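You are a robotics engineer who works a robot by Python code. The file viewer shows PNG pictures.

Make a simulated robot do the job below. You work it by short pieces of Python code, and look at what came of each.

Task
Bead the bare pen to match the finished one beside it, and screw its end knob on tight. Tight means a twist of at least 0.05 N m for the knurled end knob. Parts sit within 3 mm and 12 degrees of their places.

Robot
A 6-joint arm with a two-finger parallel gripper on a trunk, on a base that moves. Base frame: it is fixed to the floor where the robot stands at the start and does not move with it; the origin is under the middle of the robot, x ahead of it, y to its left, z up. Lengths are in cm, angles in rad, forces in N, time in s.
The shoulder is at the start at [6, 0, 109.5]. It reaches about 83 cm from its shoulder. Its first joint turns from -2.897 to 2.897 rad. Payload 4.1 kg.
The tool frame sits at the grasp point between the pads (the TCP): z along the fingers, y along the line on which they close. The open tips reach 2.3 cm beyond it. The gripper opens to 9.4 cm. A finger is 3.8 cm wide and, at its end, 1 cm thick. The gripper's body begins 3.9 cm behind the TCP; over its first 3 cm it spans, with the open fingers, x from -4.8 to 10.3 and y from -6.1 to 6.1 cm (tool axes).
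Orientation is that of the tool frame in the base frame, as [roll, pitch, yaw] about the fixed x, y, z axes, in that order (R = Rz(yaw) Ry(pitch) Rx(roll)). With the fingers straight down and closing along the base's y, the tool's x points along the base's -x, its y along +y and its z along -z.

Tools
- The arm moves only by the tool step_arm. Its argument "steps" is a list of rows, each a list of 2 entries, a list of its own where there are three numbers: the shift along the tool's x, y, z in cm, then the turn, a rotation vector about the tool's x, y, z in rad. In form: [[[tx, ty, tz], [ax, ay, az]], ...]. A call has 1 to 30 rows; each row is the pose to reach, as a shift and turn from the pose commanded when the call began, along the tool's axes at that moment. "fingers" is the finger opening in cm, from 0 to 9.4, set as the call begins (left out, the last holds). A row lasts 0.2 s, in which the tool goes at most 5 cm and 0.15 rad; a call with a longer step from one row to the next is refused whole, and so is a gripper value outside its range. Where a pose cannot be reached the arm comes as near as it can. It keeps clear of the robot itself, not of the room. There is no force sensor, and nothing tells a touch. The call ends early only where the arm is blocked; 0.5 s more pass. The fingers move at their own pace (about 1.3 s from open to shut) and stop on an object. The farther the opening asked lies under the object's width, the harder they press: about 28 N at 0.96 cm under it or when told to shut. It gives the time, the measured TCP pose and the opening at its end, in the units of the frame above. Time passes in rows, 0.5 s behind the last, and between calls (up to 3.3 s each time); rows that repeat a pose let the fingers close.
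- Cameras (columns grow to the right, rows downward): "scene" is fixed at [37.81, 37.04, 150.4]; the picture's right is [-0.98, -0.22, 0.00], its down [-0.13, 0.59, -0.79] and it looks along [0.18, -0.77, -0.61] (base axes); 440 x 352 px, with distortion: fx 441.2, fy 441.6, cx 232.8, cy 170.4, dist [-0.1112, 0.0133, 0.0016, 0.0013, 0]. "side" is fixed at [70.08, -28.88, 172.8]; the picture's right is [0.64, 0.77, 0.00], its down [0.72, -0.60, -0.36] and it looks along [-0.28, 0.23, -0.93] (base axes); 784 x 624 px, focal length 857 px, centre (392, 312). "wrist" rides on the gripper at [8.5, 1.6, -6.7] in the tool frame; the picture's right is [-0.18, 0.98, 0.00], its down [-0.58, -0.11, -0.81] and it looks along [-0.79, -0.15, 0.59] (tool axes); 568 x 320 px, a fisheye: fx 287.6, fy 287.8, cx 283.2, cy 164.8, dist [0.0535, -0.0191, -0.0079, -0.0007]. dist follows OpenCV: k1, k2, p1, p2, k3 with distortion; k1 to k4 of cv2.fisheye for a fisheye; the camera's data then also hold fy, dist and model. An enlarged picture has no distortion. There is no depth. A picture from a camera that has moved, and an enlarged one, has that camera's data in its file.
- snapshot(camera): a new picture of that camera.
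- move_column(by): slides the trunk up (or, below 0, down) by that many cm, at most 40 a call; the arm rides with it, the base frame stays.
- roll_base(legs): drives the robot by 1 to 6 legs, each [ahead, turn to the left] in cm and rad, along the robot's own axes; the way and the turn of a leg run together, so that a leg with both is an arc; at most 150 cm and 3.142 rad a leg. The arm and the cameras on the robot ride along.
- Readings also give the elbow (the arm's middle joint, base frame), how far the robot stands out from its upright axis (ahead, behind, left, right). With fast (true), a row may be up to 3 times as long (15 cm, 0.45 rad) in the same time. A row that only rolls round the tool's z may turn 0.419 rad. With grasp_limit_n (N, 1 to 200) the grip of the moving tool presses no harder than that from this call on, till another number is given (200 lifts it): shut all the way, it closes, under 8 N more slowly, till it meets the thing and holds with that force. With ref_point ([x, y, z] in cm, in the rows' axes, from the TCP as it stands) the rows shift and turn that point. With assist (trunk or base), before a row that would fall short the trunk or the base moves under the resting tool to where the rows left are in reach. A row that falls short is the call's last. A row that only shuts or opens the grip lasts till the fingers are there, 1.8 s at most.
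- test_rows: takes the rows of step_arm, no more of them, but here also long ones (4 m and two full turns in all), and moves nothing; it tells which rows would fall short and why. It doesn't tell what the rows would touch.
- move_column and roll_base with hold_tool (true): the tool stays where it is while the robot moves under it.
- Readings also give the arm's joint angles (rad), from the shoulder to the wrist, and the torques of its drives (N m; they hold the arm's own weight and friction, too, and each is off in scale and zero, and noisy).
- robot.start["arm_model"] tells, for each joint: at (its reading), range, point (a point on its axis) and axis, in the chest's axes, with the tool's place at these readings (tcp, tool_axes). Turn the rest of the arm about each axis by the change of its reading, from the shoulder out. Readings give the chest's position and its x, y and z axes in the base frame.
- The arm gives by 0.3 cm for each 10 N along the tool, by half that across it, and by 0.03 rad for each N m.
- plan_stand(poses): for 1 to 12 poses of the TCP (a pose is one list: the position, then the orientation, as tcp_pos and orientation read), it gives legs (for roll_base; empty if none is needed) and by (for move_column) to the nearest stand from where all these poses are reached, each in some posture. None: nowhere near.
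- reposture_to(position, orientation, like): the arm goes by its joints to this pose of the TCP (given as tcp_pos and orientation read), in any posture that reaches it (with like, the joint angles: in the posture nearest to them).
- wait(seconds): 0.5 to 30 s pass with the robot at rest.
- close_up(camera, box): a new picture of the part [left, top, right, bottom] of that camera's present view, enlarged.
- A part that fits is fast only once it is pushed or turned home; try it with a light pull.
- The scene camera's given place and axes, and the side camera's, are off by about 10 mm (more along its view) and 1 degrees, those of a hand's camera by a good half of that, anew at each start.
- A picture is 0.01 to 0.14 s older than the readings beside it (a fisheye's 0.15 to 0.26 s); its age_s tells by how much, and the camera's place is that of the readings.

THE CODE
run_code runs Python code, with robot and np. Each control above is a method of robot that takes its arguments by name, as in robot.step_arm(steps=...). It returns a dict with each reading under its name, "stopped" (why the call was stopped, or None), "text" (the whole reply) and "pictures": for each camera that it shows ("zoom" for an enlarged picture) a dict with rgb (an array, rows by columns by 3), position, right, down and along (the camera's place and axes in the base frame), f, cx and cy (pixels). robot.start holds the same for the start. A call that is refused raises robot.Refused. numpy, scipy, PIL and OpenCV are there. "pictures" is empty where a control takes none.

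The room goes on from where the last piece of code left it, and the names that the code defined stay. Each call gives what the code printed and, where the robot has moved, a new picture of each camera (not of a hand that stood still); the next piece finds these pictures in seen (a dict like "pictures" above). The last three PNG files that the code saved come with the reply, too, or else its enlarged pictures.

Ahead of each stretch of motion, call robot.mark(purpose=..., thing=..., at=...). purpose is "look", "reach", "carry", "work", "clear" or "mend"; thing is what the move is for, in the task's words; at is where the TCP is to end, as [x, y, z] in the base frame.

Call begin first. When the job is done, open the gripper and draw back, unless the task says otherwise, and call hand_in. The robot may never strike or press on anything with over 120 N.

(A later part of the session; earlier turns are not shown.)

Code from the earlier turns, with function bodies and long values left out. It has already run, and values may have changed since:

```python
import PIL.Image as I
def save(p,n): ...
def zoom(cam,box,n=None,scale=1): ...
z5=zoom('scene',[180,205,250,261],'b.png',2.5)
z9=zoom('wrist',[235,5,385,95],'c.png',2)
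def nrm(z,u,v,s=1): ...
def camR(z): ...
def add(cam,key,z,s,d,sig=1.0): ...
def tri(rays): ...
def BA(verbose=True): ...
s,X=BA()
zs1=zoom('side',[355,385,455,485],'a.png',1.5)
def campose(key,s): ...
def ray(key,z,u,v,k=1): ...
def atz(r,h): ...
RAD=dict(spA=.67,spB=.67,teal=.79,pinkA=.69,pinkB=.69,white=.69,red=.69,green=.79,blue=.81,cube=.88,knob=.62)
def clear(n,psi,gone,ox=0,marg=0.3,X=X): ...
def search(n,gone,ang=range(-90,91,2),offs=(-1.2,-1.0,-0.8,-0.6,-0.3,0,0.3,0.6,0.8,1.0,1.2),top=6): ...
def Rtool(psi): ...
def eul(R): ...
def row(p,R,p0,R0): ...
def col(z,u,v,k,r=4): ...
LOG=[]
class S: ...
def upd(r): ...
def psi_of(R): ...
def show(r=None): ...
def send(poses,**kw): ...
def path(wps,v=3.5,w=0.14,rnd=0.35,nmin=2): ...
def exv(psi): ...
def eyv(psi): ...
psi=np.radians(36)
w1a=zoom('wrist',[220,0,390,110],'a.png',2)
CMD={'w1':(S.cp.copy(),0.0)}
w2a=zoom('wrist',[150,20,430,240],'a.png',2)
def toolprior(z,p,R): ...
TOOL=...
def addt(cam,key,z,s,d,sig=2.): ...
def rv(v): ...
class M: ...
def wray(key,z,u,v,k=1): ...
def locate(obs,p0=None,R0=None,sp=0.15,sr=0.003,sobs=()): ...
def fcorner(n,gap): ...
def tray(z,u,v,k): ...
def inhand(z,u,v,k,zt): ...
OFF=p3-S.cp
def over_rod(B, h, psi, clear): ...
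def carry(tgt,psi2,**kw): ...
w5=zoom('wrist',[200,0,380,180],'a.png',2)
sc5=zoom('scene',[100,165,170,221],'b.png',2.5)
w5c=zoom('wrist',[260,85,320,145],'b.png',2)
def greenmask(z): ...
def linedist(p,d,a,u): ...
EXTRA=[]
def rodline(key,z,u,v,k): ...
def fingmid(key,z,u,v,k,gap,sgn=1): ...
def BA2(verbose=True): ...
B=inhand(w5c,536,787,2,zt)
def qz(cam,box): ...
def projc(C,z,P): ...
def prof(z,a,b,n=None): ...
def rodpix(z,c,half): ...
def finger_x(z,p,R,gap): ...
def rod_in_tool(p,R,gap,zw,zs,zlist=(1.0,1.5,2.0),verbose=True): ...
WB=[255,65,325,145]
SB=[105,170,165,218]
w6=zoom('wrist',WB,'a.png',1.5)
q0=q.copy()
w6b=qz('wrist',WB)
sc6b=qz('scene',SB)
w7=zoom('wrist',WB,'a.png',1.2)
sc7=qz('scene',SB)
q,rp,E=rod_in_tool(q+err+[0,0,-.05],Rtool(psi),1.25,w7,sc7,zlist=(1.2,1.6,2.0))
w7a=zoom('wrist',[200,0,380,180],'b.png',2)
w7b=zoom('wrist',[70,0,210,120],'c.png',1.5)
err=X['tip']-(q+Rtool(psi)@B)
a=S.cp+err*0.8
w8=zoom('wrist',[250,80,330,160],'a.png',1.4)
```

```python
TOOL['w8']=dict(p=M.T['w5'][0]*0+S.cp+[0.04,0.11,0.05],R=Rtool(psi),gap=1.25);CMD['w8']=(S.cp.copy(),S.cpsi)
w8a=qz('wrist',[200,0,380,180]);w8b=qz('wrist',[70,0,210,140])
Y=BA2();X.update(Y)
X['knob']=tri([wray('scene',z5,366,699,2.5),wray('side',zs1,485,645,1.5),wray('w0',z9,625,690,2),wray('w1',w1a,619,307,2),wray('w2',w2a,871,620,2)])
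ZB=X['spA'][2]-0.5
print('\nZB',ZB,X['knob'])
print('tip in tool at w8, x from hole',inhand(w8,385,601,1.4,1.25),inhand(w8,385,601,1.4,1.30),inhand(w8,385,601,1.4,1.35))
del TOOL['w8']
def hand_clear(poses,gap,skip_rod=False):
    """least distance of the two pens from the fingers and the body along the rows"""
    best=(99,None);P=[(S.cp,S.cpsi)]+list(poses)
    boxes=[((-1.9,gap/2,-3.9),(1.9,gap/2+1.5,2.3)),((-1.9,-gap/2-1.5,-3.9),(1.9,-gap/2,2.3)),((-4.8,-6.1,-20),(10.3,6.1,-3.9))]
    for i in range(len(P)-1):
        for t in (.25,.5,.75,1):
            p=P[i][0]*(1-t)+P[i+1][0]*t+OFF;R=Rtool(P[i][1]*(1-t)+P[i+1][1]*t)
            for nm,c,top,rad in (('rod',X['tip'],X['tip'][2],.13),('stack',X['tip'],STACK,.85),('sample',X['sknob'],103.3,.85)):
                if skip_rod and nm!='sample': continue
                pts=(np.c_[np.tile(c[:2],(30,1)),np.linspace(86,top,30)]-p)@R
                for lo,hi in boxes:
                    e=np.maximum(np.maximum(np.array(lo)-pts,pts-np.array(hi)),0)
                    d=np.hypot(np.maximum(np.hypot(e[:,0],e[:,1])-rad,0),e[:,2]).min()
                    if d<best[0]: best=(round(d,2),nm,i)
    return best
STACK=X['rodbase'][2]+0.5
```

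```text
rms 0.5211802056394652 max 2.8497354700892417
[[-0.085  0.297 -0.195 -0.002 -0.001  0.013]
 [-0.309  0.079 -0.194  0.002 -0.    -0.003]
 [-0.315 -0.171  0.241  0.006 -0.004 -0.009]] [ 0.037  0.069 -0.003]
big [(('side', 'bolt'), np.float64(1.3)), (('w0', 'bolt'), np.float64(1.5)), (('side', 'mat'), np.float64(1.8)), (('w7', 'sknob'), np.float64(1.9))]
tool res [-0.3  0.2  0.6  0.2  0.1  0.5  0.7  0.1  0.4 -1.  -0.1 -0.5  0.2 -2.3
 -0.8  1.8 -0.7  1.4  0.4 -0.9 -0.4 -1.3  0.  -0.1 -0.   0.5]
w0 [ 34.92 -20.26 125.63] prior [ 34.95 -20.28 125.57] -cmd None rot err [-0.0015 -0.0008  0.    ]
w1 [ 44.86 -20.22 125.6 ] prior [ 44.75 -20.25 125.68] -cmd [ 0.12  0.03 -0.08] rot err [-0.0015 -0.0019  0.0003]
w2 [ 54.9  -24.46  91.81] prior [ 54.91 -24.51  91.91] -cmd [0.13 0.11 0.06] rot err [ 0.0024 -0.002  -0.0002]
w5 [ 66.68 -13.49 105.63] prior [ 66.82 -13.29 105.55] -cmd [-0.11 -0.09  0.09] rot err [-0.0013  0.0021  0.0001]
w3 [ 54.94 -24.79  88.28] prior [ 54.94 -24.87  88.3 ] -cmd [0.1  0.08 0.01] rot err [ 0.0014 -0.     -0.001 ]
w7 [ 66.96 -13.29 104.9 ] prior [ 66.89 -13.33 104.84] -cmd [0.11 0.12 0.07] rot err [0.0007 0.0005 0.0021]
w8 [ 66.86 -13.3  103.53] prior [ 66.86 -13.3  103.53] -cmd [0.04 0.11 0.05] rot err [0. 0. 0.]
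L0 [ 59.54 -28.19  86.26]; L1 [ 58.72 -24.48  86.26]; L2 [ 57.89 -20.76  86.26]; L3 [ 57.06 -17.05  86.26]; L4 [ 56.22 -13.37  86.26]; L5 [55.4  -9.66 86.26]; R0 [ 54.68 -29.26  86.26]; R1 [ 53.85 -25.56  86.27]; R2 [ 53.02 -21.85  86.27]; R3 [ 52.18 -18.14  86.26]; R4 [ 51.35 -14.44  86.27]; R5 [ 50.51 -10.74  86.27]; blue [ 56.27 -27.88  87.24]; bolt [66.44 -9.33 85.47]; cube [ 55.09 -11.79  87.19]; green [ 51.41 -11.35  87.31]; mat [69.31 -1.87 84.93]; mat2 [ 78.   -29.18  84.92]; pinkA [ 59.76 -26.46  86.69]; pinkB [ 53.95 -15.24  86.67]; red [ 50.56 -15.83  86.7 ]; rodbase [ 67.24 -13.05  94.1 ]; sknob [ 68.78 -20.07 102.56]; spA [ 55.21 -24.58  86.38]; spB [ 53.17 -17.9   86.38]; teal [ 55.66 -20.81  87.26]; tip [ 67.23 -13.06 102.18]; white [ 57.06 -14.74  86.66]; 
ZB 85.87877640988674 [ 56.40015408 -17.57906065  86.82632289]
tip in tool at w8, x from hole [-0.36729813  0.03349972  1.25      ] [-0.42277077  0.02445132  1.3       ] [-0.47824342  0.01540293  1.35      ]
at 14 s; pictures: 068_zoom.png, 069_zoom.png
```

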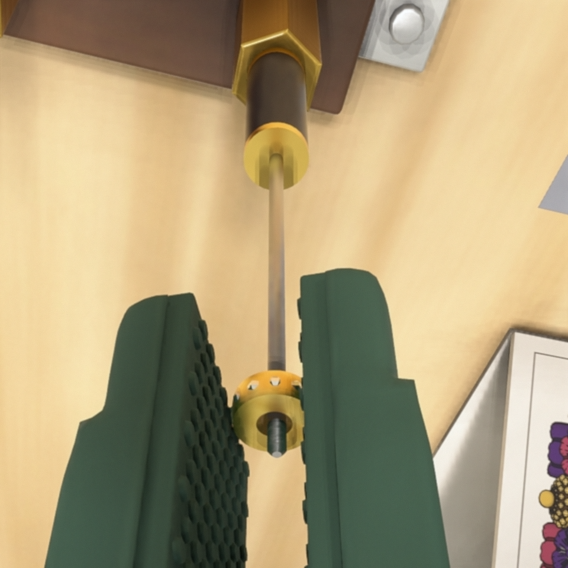

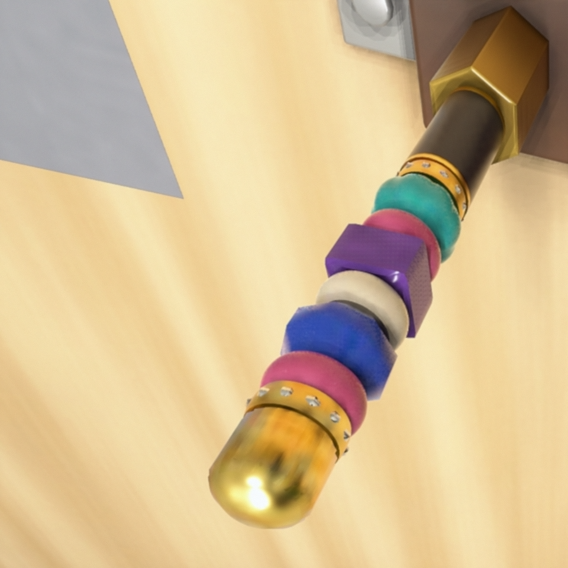

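```python
OFF=np.array([0.10,0.10,0.04]);X['tip'][2]=102.21
def soft(poses,tail=(0.12,)):
    """end a downward path gently"""
    p,a=poses[-1];return poses[:-1]+[(p+[0,0,t],a) for t in tail]+[(p,a)]
def grasp_pose(n,psi,ox,h): return np.r_[X[n][:2],ZB+2.3+h]-ox*exv(psi)
def to_bead(n,psi,ox,h,up=1.0,out=3.2):
    g=grasp_pose(n,psi,ox,h)-OFF;a=S.cp.copy();p0=S.cpsi
    w=[]
    if up>1.2: w.append((a+[0,0,up],p0))
    b=a+exv(p0)*out+[0,0,up];w.append((b,p0))
    c=g+[0,0,7.5];c[:2]+=0;w.append((c,psi));w.append((g+[0,0,2.2],psi))
    P=path(w+[(g+[0,0,.45],psi)],v=3.0)
    return P+[(g+[0,0,.1],psi),(g,psi)]
r=send(path([(S.cp-[0,0,2.85],psi)],v=1.0));show()
robot.mark(purpose='clear',thing='first gold spacer bead',at=[float(v) for v in S.cp+OFF])
r=send([(S.cp.copy(),psi)],fingers=2.2)
pk=np.radians(-2)
P=to_bead('teal',pk,0.3,0.25);print(len(P),hand_clear(P,2.2),clear('teal',pk,['spA'],0.3))
w9=zoom('scene',[105,185,175,255],'a.png',1.6)
```

```text
t 15.2 tcp [66.83, -13.28, 100.65] ori [3.14, 0.003, -2.513] gap 1.25 stop None 
  cmd [ 66.82 -13.41 100.63] 36.0 q [0.257, 0.649, 0.0, 1.449, 0.003, 1.042, -0.887] tau [0.38, -17.21, 0.06, -6.99, -0.09, 0.1, -0.06]
13 (np.float64(0.27), 'sample', 4) (np.float64(0.45233968706153516), 'L2')
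a.png 4.94 times; it has an f, cx and cy of its own (351, 440, 3) 2180.2 683.5 -72.2
at 16 s; pictures: scene, wrist, side, a.png
```

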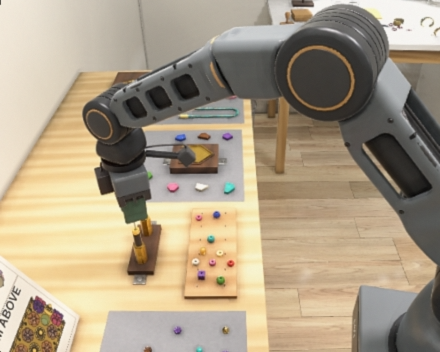

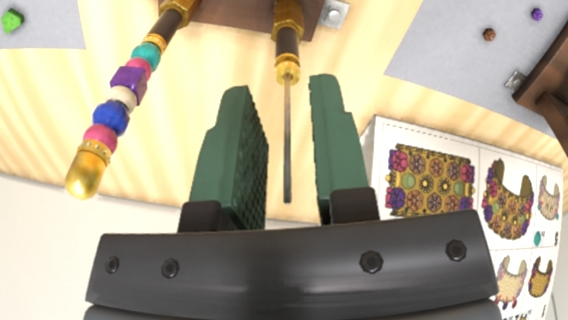

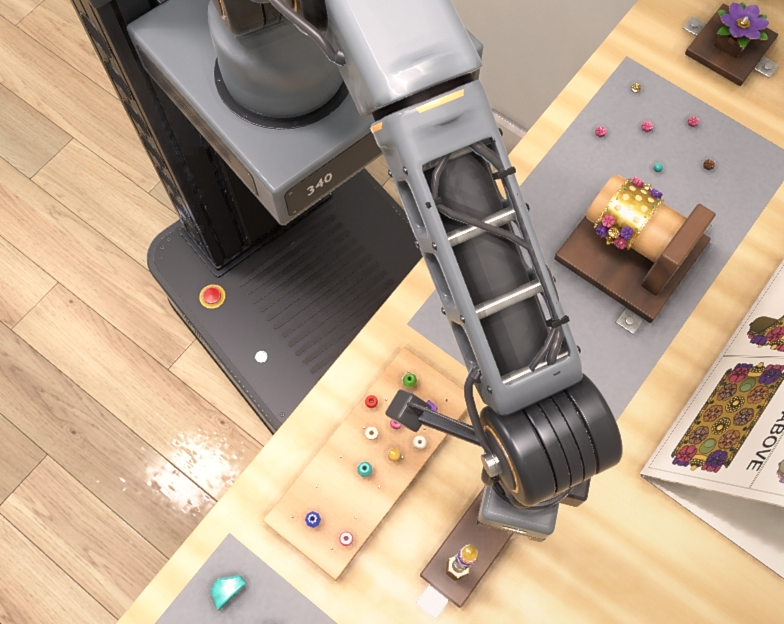

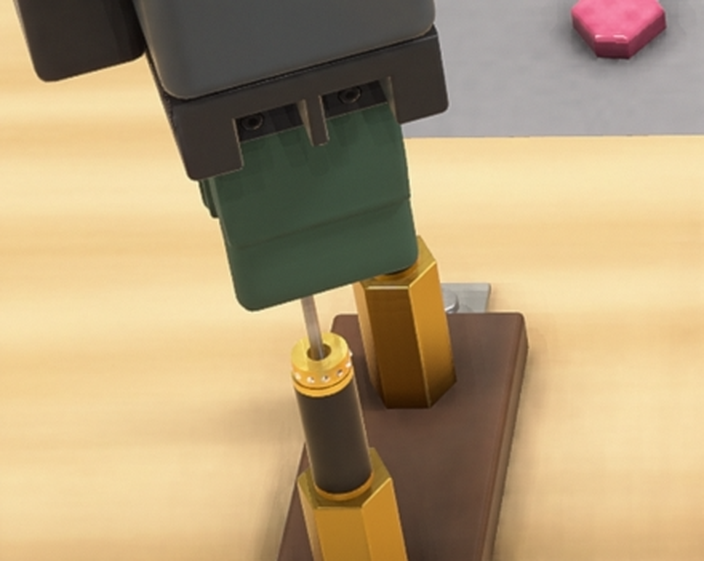

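```python
def to_bead(n,psi,ox,h,up=1.0,out=3.2,frac=0.75):
    g=grasp_pose(n,psi,ox,h)-OFF;a=S.cp.copy();p0=S.cpsi
    w=[]
    if up>1.2: w.append((a+[0,0,up],p0))
    b=a+exv(p0)*out+[0,0,up];w.append((b,p0))
    c=b+(g-b)*frac;c[2]=min(b[2],102.0)-1.0;w.append((c,p0+(psi-p0)*.6))
    w.append((g+[0,0,4.0],psi))
    P=path(w+[(g+[0,0,.5],psi)],v=3.0)
    return P+[(g+[0,0,.12],psi),(g,psi)]
def wproj(z,P,p=None,R=None):
    p=S.cp+OFF if p is None else p;R=Rtool(S.cpsi) if R is None else R
    return projc((p+R@M.pm,R@M.Rm),z,P)
from PIL import ImageDraw
def overlay(z,names,fn,k=1.5,p=None,R=None,extra=()):
    im=I.fromarray(z['rgb']).resize((int(z['rgb'].shape[1]*k),int(z['rgb'].shape[0]*k)),I.LANCZOS);d=ImageDraw.Draw(im);o={}
    for n,P in [(n,X[n]) for n in names]+list(extra):
        u,v=wproj(z,P,p,R)*k
        if 0<u<im.width and 0<v<im.height:
            for a,b in(((-9,0),(-4,0)),((4,0),(9,0)),((0,-9),(0,-4)),((0,4),(0,9))): d.line([u+a[0],v+a[1],u+b[0],v+b[1]],fill=(255,0,0))
            o[n]=(round(u),round(v))
    im.save(fn);print('predicted',o)
PEGS=[c+str(i) for c in 'LR' for i in range(6)]
P=to_bead('teal',pk,0.3,0.25);print(len(P),hand_clear(P,2.2))
robot.mark(purpose='reach',thing='teal bead',at=[float(v) for v in P[-1][0]+OFF])
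if hand_clear(P,2.2)[0]>0.7:
    r=send(P);show()
    wg=qz('wrist',[200,40,380,220]);overlay(wg,PEGS+['teal'],'a.png')
```

```text
13 (np.float64(0.95), 'rod', 1)
t 19.0 tcp [56.06, -20.77, 88.29] ori [-3.141, 0.0, 3.109] gap 2.15 stop None 
  cmd [ 55.86 -20.92  88.39] -2.0 q [0.48, 0.689, 0.0, 1.829, 0.0, 0.625, -0.445] tau [0.5, -15.52, -0.24, -4.96, -0.03, 0.11, -0.04]
predicted {'L1': (149, 607), 'L2': (449, 520), 'L3': (813, 414), 'R2': (199, 141), 'teal': (400, 446)}
at 19 s; pictures: scene, wrist, side, a.png
```

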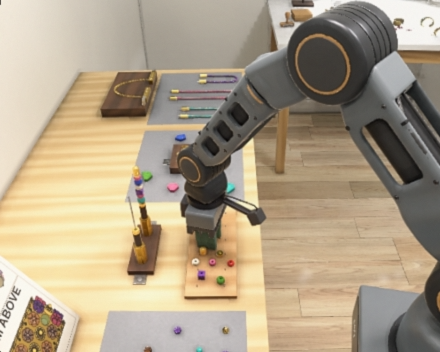

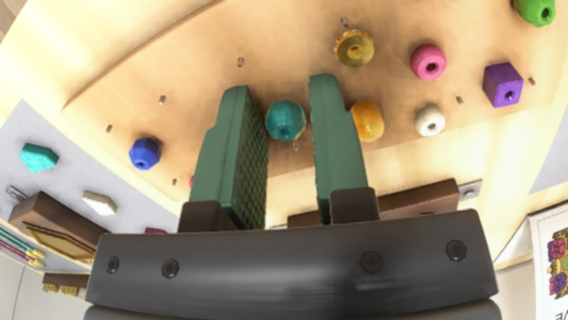

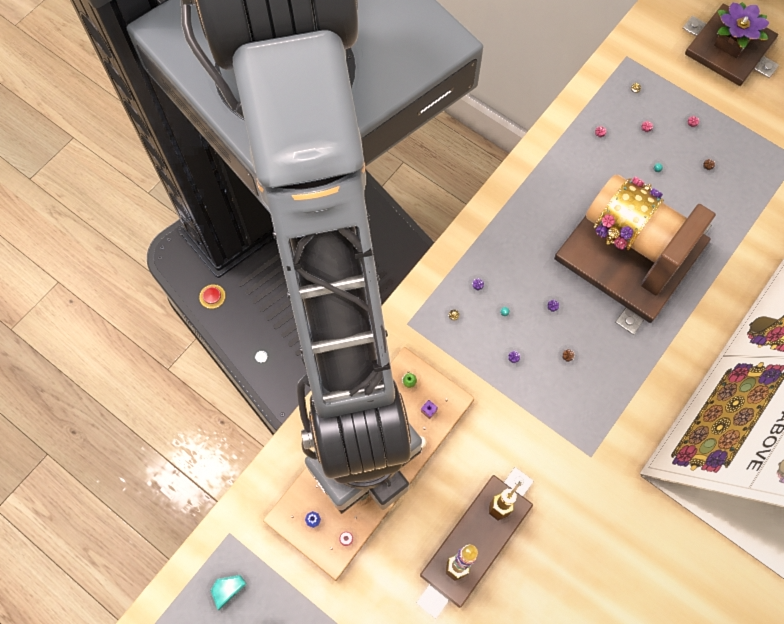

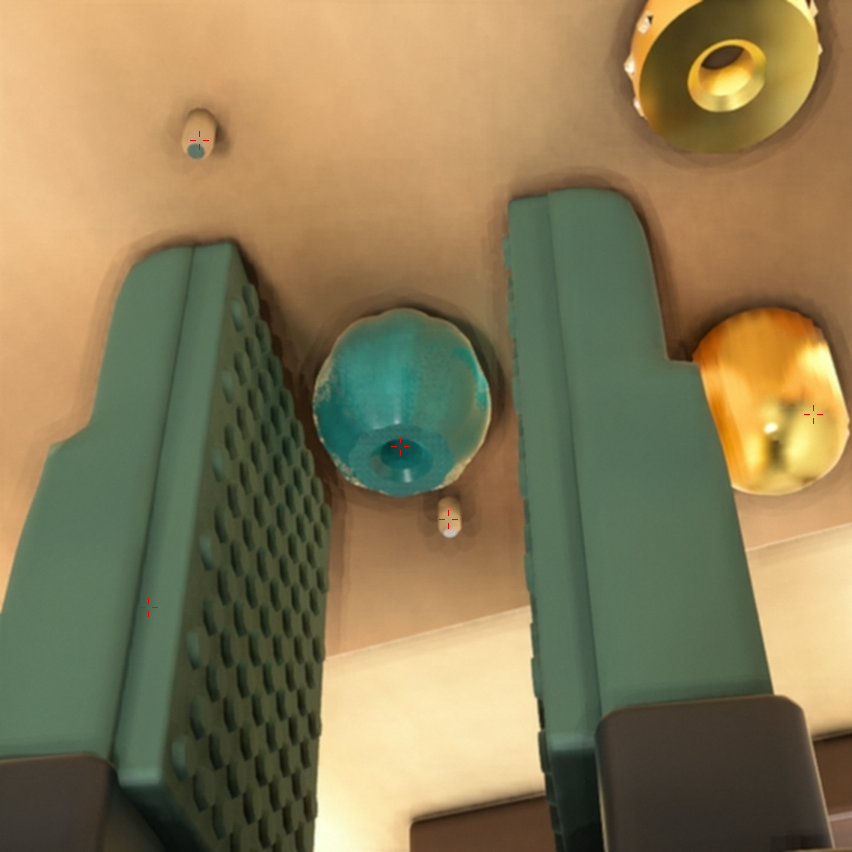

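```python
pg,Rg=locate([(wg,1.5,dict(R2=(196,151),L2=(450,533),teal=(401,460),spB=(727,75)))])
print('tips above board',pg[2]-2.3-ZB,'bead in tool',Rg.T@(X['teal']-pg))
r=send([(S.cp.copy(),S.cpsi)],fingers=0,grasp_limit_n=10);show()
wh=qz('wrist',[225,50,345,170]);overlay(wh,PEGS+['teal'],'a.png',p=pg,R=Rg)
```

```text
tool [ 56.01  -20.838  88.22 ] minus cmd [ 0.15   0.085 -0.169] rot [ 0.0009  0.0015 -0.0013] res [-0.2  0.1 -0.  -0.8 -0.3 -0.2  0.4  0.5]
tips above board 0.04106110609197344 bead in tool [0.34942156 0.01234183 0.9640523 ]
t 20.2 tcp [56.06, -20.78, 88.27] ori [-3.141, 0.0, 3.109] gap 1.53 stop None 
  cmd [ 55.86 -20.92  88.39] -2.0 q [0.48, 0.689, 0.0, 1.829, 0.0, 0.623, -0.445] tau [0.17, -15.8, 0.01, -5.04, -0.05, 0.1, -0.02]
predicted {'L1': (35, 850), 'L2': (503, 715), 'R2': (111, 128), 'teal': (427, 603)}
at 20 s; pictures: scene, wrist, side, a.png
```

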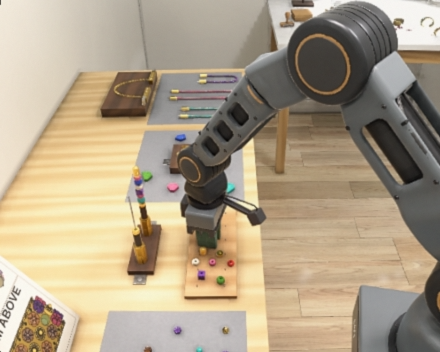

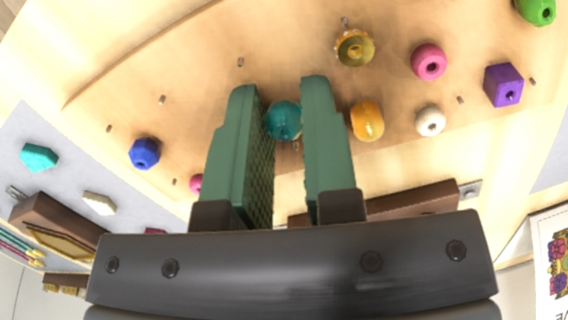

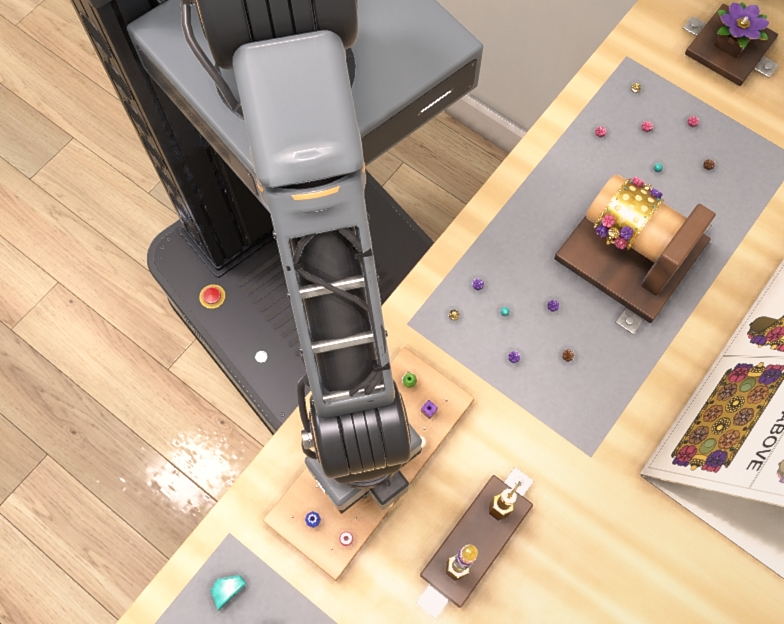

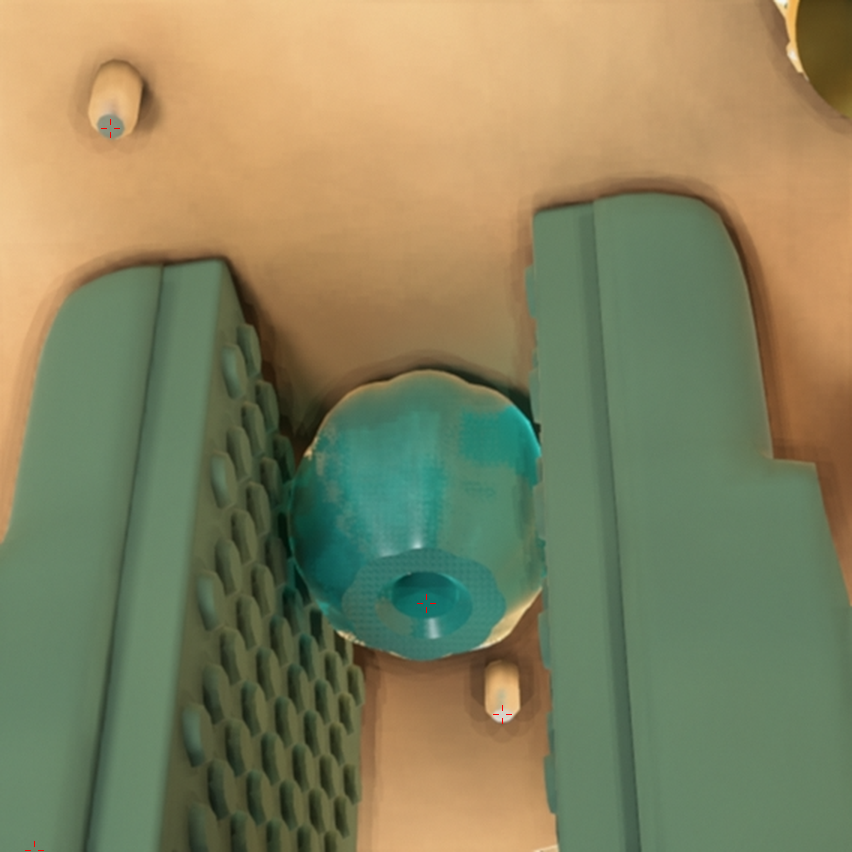

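```python
def carry(B,h,psi2,thing,clr=0.45,seat=None):
    tgt=over_rod(B,h,psi2,clr)
    robot.mark(purpose='carry',thing=thing,at=[float(v) for v in (over_rod(B,h,psi2,seat) if seat is not None else tgt)])
    g=tgt-OFF;a=S.cp.copy();p1=S.cpsi
    m=a+(g-a)*0.35;m[2]=g[2]+0.9
    e=g+[0,0,1.0]
    P=path([(a+[0,0,5],p1),(m,p1+(psi2-p1)*.7),(e,psi2)],v=3.2)+[(g+[0,0,.45],psi2),(g+[0,0,.1],psi2),(g,psi2)]
    c=hand_clear(P[:-4],1.0);print('rows',len(P),'clear',c)
    assert c[0]>0.6
    return send(P)
def measure(B,h,fn='a.png'):
    R=Rtool(S.cpsi);p=S.cp+OFF
    zw=qz('wrist',[250,50,330,160]);zs=qz('scene',SB)
    zt=(R.T@(X['tip']-p))[2]
    q,rp,E=rod_in_tool(p,R,S.gap,zw,zs,zlist=[5.0-zt+d for d in (0,.4,.8)])
    err=X['tip']-(q+R@B);err[2]=0
    print('rod in tool',(R.T@(X['tip']-q)).round(3),'bead',B.round(3),'err',err.round(3),'in tool',(R.T@err).round(3))
    overlay(zw,[],fn,k=1.4,p=q,R=R,extra=[('hole',q+R@B)]+[('rod%d'%i,X['tip']-[0,0,5.0-zt+d]) for i,d in enumerate((0,.8))])
    im=I.open(fn);s2=I.fromarray(zs['rgb']);d=ImageDraw.Draw(s2)
    for u,v in E.reshape(-1,2): d.point([u-.5,v-.5],fill=(255,0,0))
    o=I.new('RGB',(im.width+s2.width,im.height));o.paste(im,(0,0));o.paste(s2,(im.width,0));o.save(fn)
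    return err,q
zt=(Rg.T@(X['teal']-pg))[2];B=inhand(wh,423.5,605,1.5,zt);print(B)
H=dict(spA=.5,spB=.5,teal=1.38,blue=1.38,pinkA=.8,pinkB=.8,white=.8,cube=1.3)
r=carry(B,H['teal'],np.radians(41),'teal bead',seat=-3.8);show()
err,q=measure(B,H['teal'])
```

```text
[ 0.33980051 -0.00691176  0.9640523 ]
rows 15 clear (np.float64(1.49), 'rod', 9)
t 23.5 tcp [67.31, -12.88, 104.95] ori [3.141, 0.004, -2.427] gap 1.53 stop None 
  cmd [ 67.38 -12.93 104.96] 41.0 q [0.248, 0.607, 0.0, 1.384, 0.003, 1.147, -0.962] tau [0.31, -17.08, -0.05, -7.17, -0.06, 0.05, -0.04]
rod widths px [np.float64(30.2), np.float64(29.8), np.float64(29.2)] finger px [194.1 177.4 176.7] res [-0.    -0.     0.001  0.124 -0.061 -0.062] tool-cmd [-0.003  0.028  0.04 ]
rod in tool [ 0.215 -0.02   2.794] bead [ 0.34  -0.007  0.964] err [0.103 0.072 0.   ] in tool [-0.124 -0.013  0.   ]
predicted {'hole': (359, 612), 'rod0': (363, 187), 'rod1': (364, 118)}
at 24 s; pictures: scene, wrist, side, a.png
```

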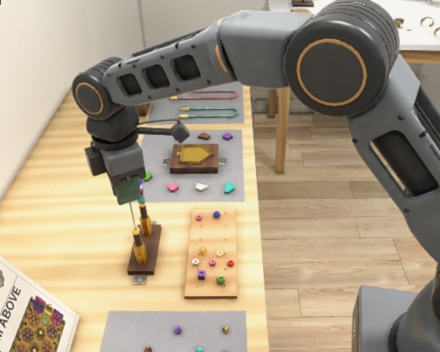

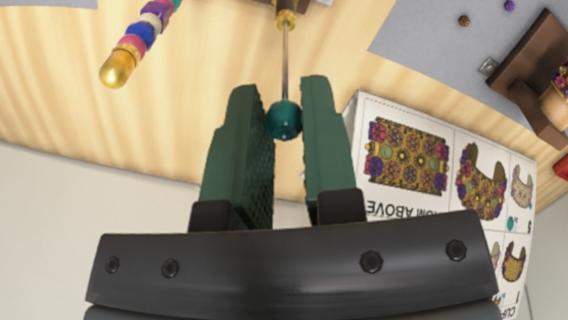

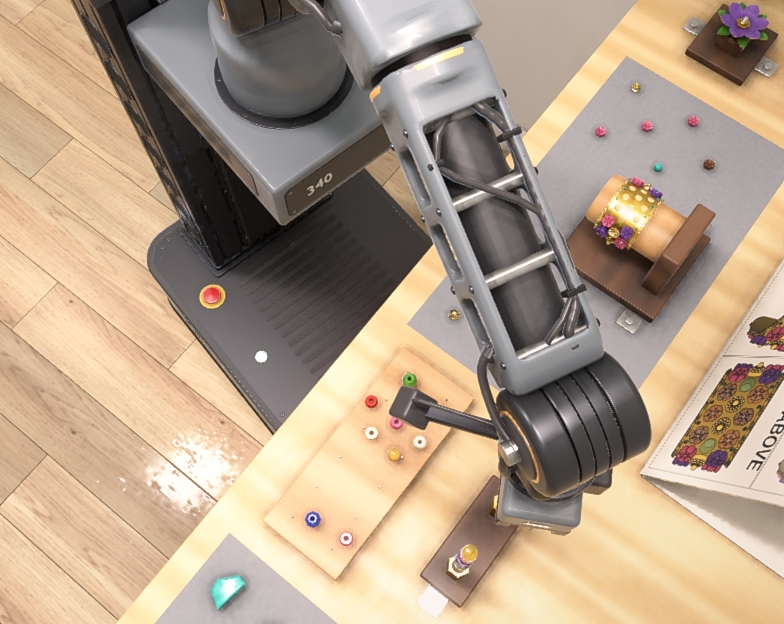

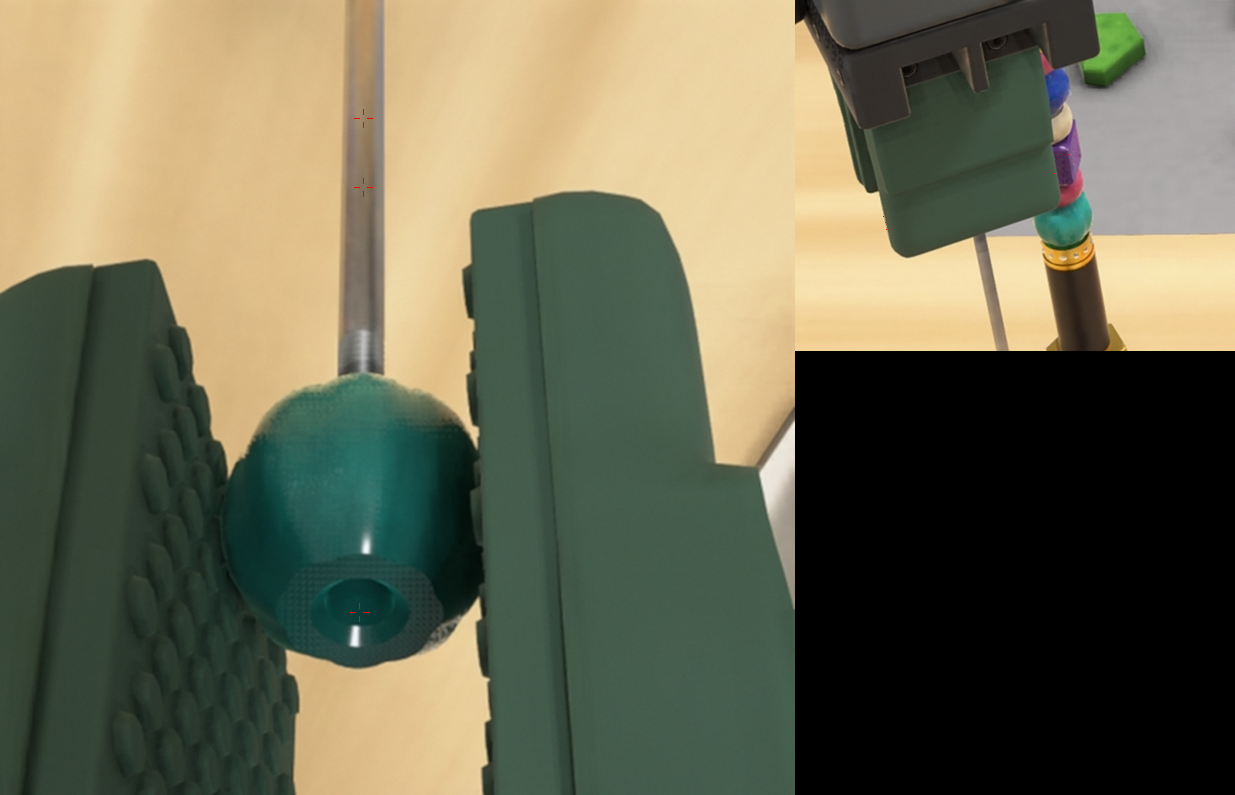

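```python
def finger_x(z,p,R,gap):
    C=M.C['scene'];out=[];sg=np.sign((C[0]-p)@R[:,1])
    for zt in (1.45,1.55,1.65,1.75,1.85,1.95):
        e=[]
        for sx in (-1,1):
            a=projc(C,z,p+R@[sx*1.3,sg*(gap/2+.52),zt]);b=projc(C,z,p+R@[sx*2.7,sg*(gap/2+.52),zt])
            P,v=prof(z,a,b);d=np.linalg.norm(v-v[:8].mean(0),axis=1);k=np.argmax(d>38);hi=d[k:k+10].max();k=np.argmax(d>max(hi/2,30));e.append(P[k])
        out.append(e)
    out=np.array(out);w=np.linalg.norm(out[:,0]-out[:,1],axis=1)
    return out[np.abs(w-np.median(w))<1.5],sg
err,q=measure(B,H['teal'],'b.png')
def thread(err,depth,clr=0.45):
    a=S.cp+err;ds=[.08,.25,.45,.7,1.0]
    tot=clr+depth;d=1.0;st=0.4
    ds=[x for x in ds if x<tot-.1]
    d=ds[-1]
    while d+st<tot-0.3: d+=st;ds.append(d);st=min(st*1.4,1.0,max(.35,(tot-d)*.6))
    ds.append(tot)
    return send([(a-[0,0,d],S.cpsi) for d in ds])
assert np.linalg.norm(err)<0.12
r=thread(err,3.9);show()
wt=zoom('wrist',[225,50,355,220],'a.png',1.2)
```

```text
rod widths px [np.float64(30.3), np.float64(29.9), np.float64(29.3)] finger px [177.6 177.5 177.5 177.3 177.4 177.1] res [-0.    -0.001  0.001 -0.002  0.003 -0.001 -0.001  0.002 -0.002] tool-cmd [0.045 0.056 0.04 ]
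rod in tool [ 0.27  -0.01   2.794] bead [ 0.34  -0.007  0.964] err [0.055 0.044 0.   ] in tool [-0.07  -0.003  0.   ]
predicted {'hole': (359, 612), 'rod0': (363, 180), 'rod1': (364, 111)}
t 25.9 tcp [67.47, -12.82, 100.61] ori [3.141, 0.004, -2.427] gap 1.53 stop None 
  cmd [ 67.44 -12.88 100.61] 41.0 q [0.244, 0.665, 0.0, 1.424, 0.003, 1.052, -0.96] tau [0.46, -17.47, -0.01, -7.21, -0.06, 0.19, -0.09]
a.png 3.17 times; it has an f, cx and cy of its own (568, 568, 3) 911.3 260.0 387.8
at 26 s; pictures: scene, wrist, side, b.png, a.png
```

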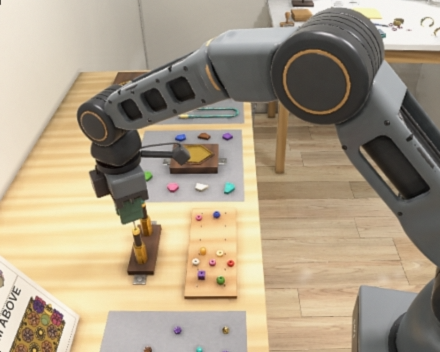

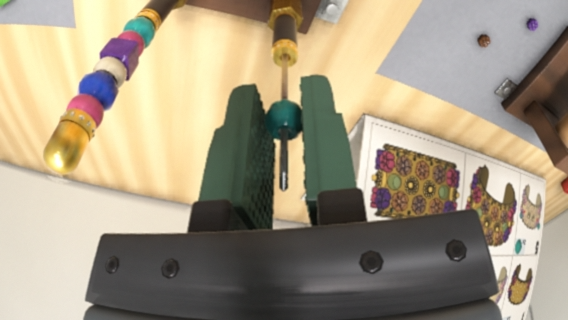

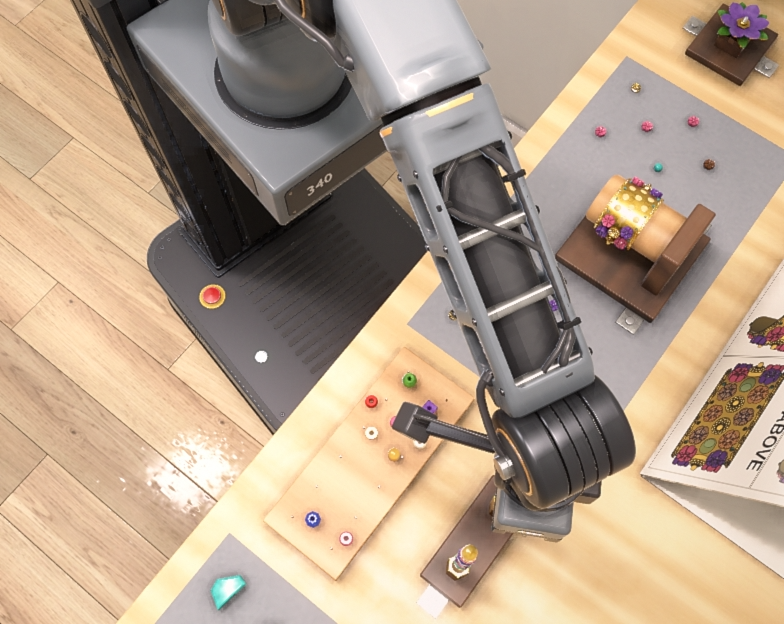

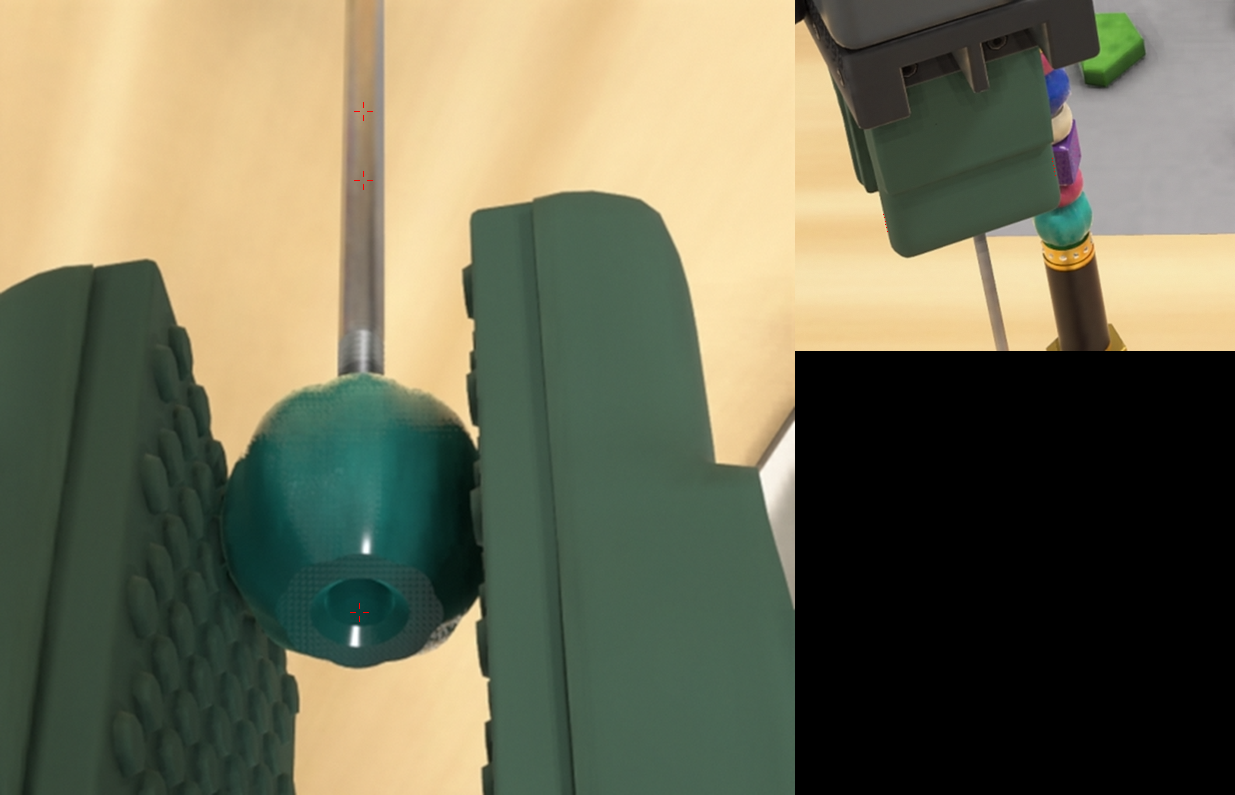

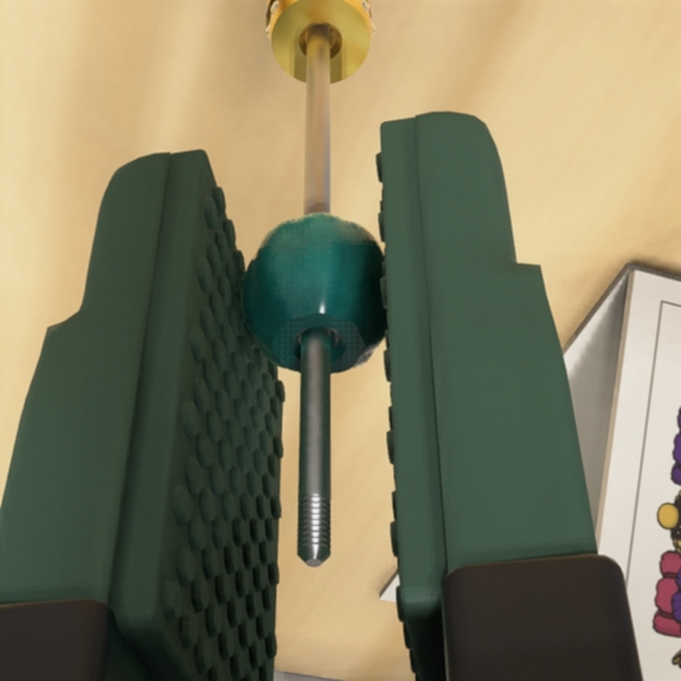

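```python
gone=['spA','teal']
def release(thing,gap):
    robot.mark(purpose='clear',thing=thing,at=[float(v) for v in S.cp+OFF])
    return send([(S.cp.copy(),S.cpsi)],fingers=gap)
def reach(n,thing,deg,ox,h,gap,minc=0.5,fingers=None,**kw):
    pk=np.radians(deg);P=to_bead(n,pk,ox,h,**kw);c=hand_clear(P,gap);print('rows',len(P),'pens',c,'board',clear(n,pk,gone,ox))
    assert c[0]>minc
    robot.mark(purpose='reach',thing=thing,at=[float(v) for v in P[-1][0]+OFF])
    r=send(P) if fingers is None else send(P,fingers=fingers)
    show()
    z=qz('wrist',[170,10,410,230]);overlay(z,[m for m in RAD if m not in gone and m!='knob'],'a.png',k=1.7);return z
search('pinkA',gone,ang=range(60,100,1),offs=(-1.1,-.9,-.7,-.5))
STACK+=1.38
P=to_bead('pinkA',np.radians(83),-0.8,0.22);print(hand_clear(P,1.95))
release('teal bead',2.0)
wg=reach('pinkA','first pink bead',83,-0.8,0.22,2.0)
```

```text
pinkA ox-1.1 a83 0.47L0 | ox-0.9 a83 0.47L0 | ox-0.7 a83 0.47L0 | ox-0.5 a86 0.38L0
(np.float64(0.65), 'sample', 6)
rows 14 pens (np.float64(0.65), 'sample', 6) board (np.float64(0.4717163568765894), 'L0')
t 30.0 tcp [59.76, -27.3, 88.38] ori [-3.14, 0.0, -1.693] gap 2.03 stop None 
  cmd [ 59.56 -27.36  88.36] 83.0 q [0.559, 0.834, 0.0, 1.538, 0.0, 0.77, -2.005] tau [0.07, -17.86, -0.02, -6.14, -0.08, 0.16, 0.01]
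predicted {'pinkA': (475, 583), 'pinkB': (925, 896), 'white': (762, 923), 'blue': (773, 464), 'L0': (450, 450), 'R0': (926, 240), 'L1': (588, 637), 'L2': (683, 765), 'L3': (750, 856), 'L4': (802, 925)}
at 30 s; pictures: scene, wrist, side, a.png
```

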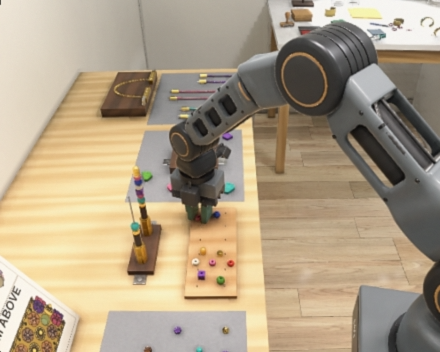

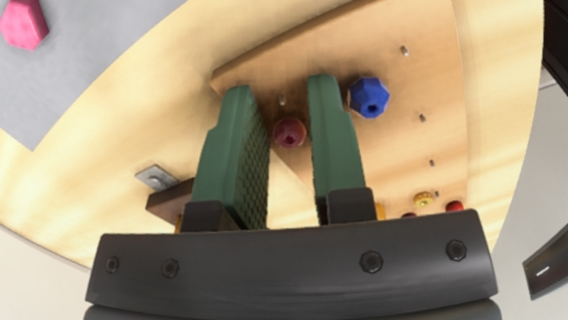

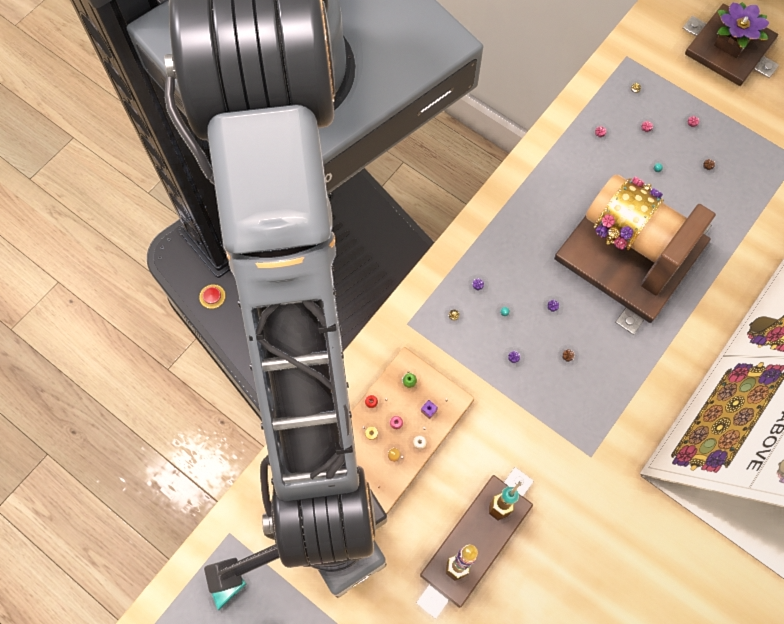

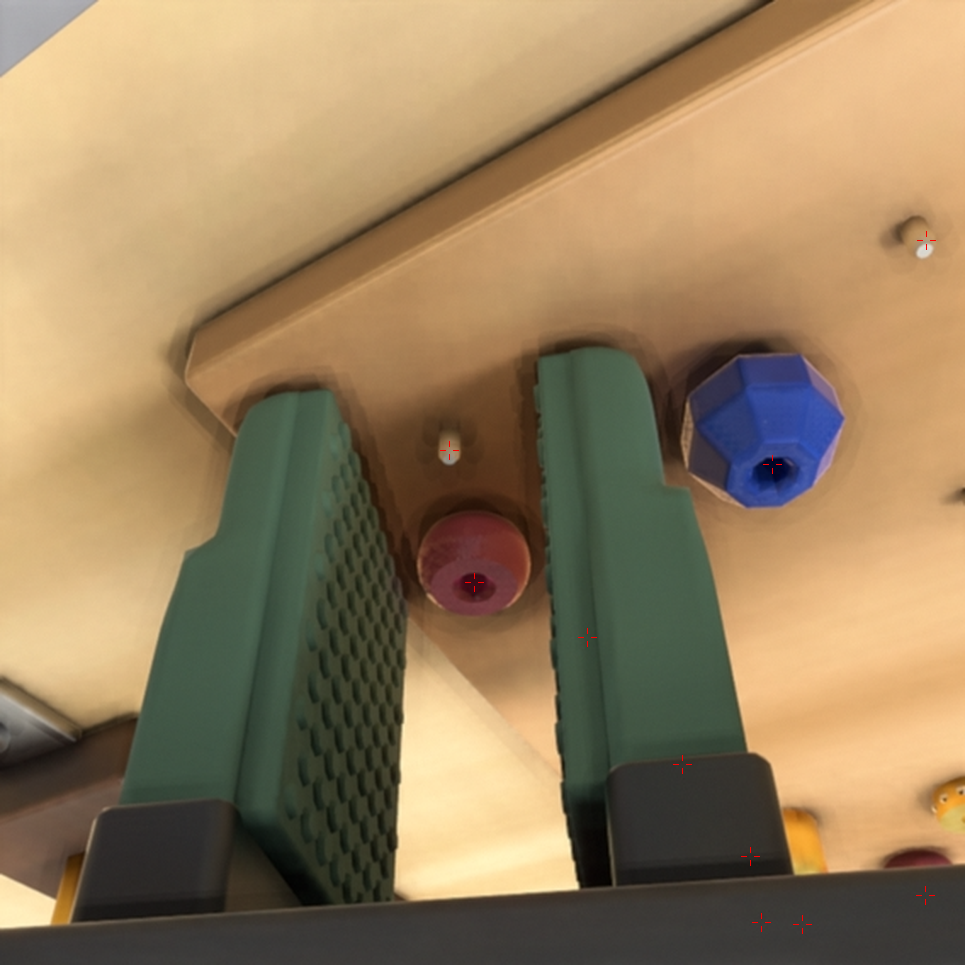

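```python
def grip(n,obs,k=1.7,lim=10,sobs=()):
    pg,Rg=locate([(wg,k,obs)],sobs=sobs)
    b=Rg.T@(X[n]-pg);print('tips above board',round(pg[2]-2.3-ZB,3),'bead in tool',b.round(3))
    assert abs(b[1])<0.14
    send([(S.cp.copy(),S.cpsi)],fingers=0,grasp_limit_n=lim);show()
    wh=qz('wrist',[235,70,335,170]);overlay(wh,PEGS+[n],'a.png',k=1.3,p=pg,R=Rg)
    return pg,Rg,b[2],wh
pg,Rg,zt,wh=grip('pinkA',dict(L0=(449,459),R0=(925,251),pinkA=(474,588),blue=(775,473)))
```

```text
tool [ 59.648 -27.314  88.339] minus cmd [ 0.084  0.044 -0.02 ] rot [0.0004 0.     0.0007] res [ 0.6 -0.6  0.5 -0.3  0.4  1.  -1.4  0. ]
tips above board 0.16 bead in tool [-0.857 -0.01   1.647]
t 31.2 tcp [59.76, -27.3, 88.37] ori [-3.14, 0.0, -1.693] gap 1.4 stop None 
  cmd [ 59.56 -27.36  88.36] 83.0 q [0.559, 0.836, 0.0, 1.536, 0.0, 0.77, -2.005] tau [0.3, -18.07, -0.08, -5.81, -0.05, 0.1, -0.05]
predicted {'L0': (352, 259), 'L1': (633, 638), 'pinkA': (402, 528)}
at 31 s; pictures: scene, wrist, side, a.png
```

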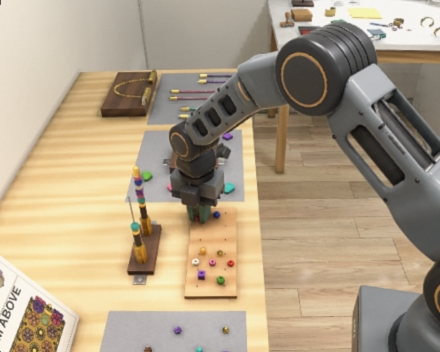

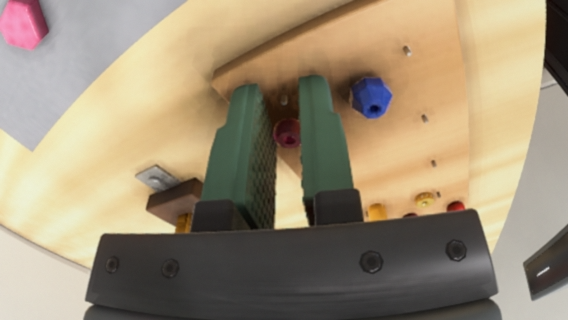

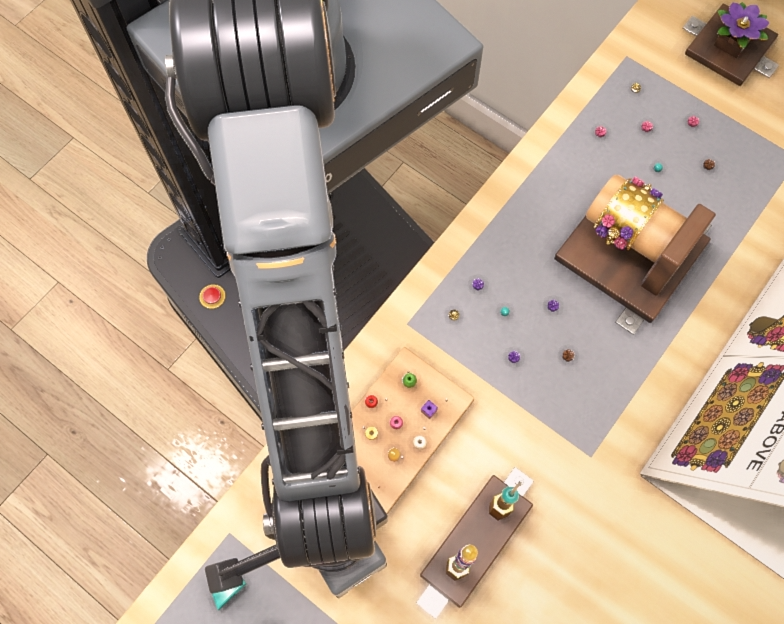

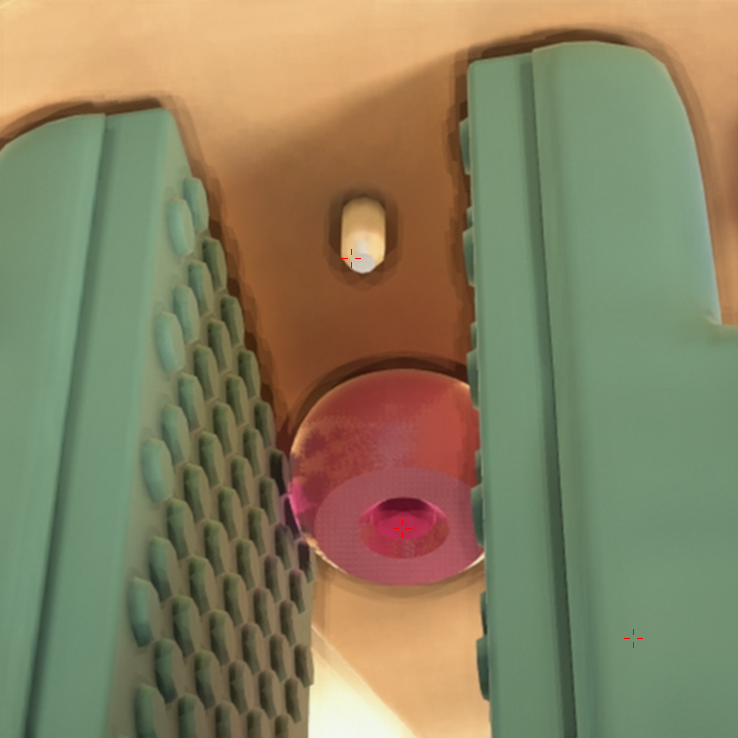

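```python
OFF=np.array([0.08,0.07,0.02])
B=inhand(wh,404,528,1.3,zt);print(B)
r=carry(B,H['pinkA'],np.radians(38),'first pink bead',seat=-3.9);show()
err,q=measure(B,H['pinkA'])
```

```text
[-8.56684394e-01 -5.20199412e-05  1.64701962e+00]
rows 15 clear (np.float64(1.58), 'rod', 10)
t 34.6 tcp [66.49, -13.54, 105.04] ori [-3.14, -0.002, -2.476] gap 1.39 stop None 
  cmd [ 66.47 -13.65 105.09] 38.0 q [0.262, 0.583, 0.0, 1.417, -0.003, 1.14, -0.927] tau [0.21, -16.46, 0.0, -7.49, -0.04, 0.23, -0.04]
rod widths px [np.float64(28.1), np.float64(27.8), np.float64(27.5)] finger px [177.5 177.6 177.5 177.4 177.3 177. ] res [-0.001 -0.     0.002  0.002 -0.001 -0.001  0.001  0.001 -0.003] tool-cmd [-0.018  0.131  0.02 ]
rod in tool [-0.897 -0.109  2.897] bead [-0.857 -0.     1.647] err [ 0.098 -0.061  0.   ] in tool [-0.04  -0.108  0.   ]
predicted {'hole': (395, 661), 'rod0': (378, 319), 'rod1': (378, 250)}
at 35 s; pictures: scene, wrist, side, a.png
```

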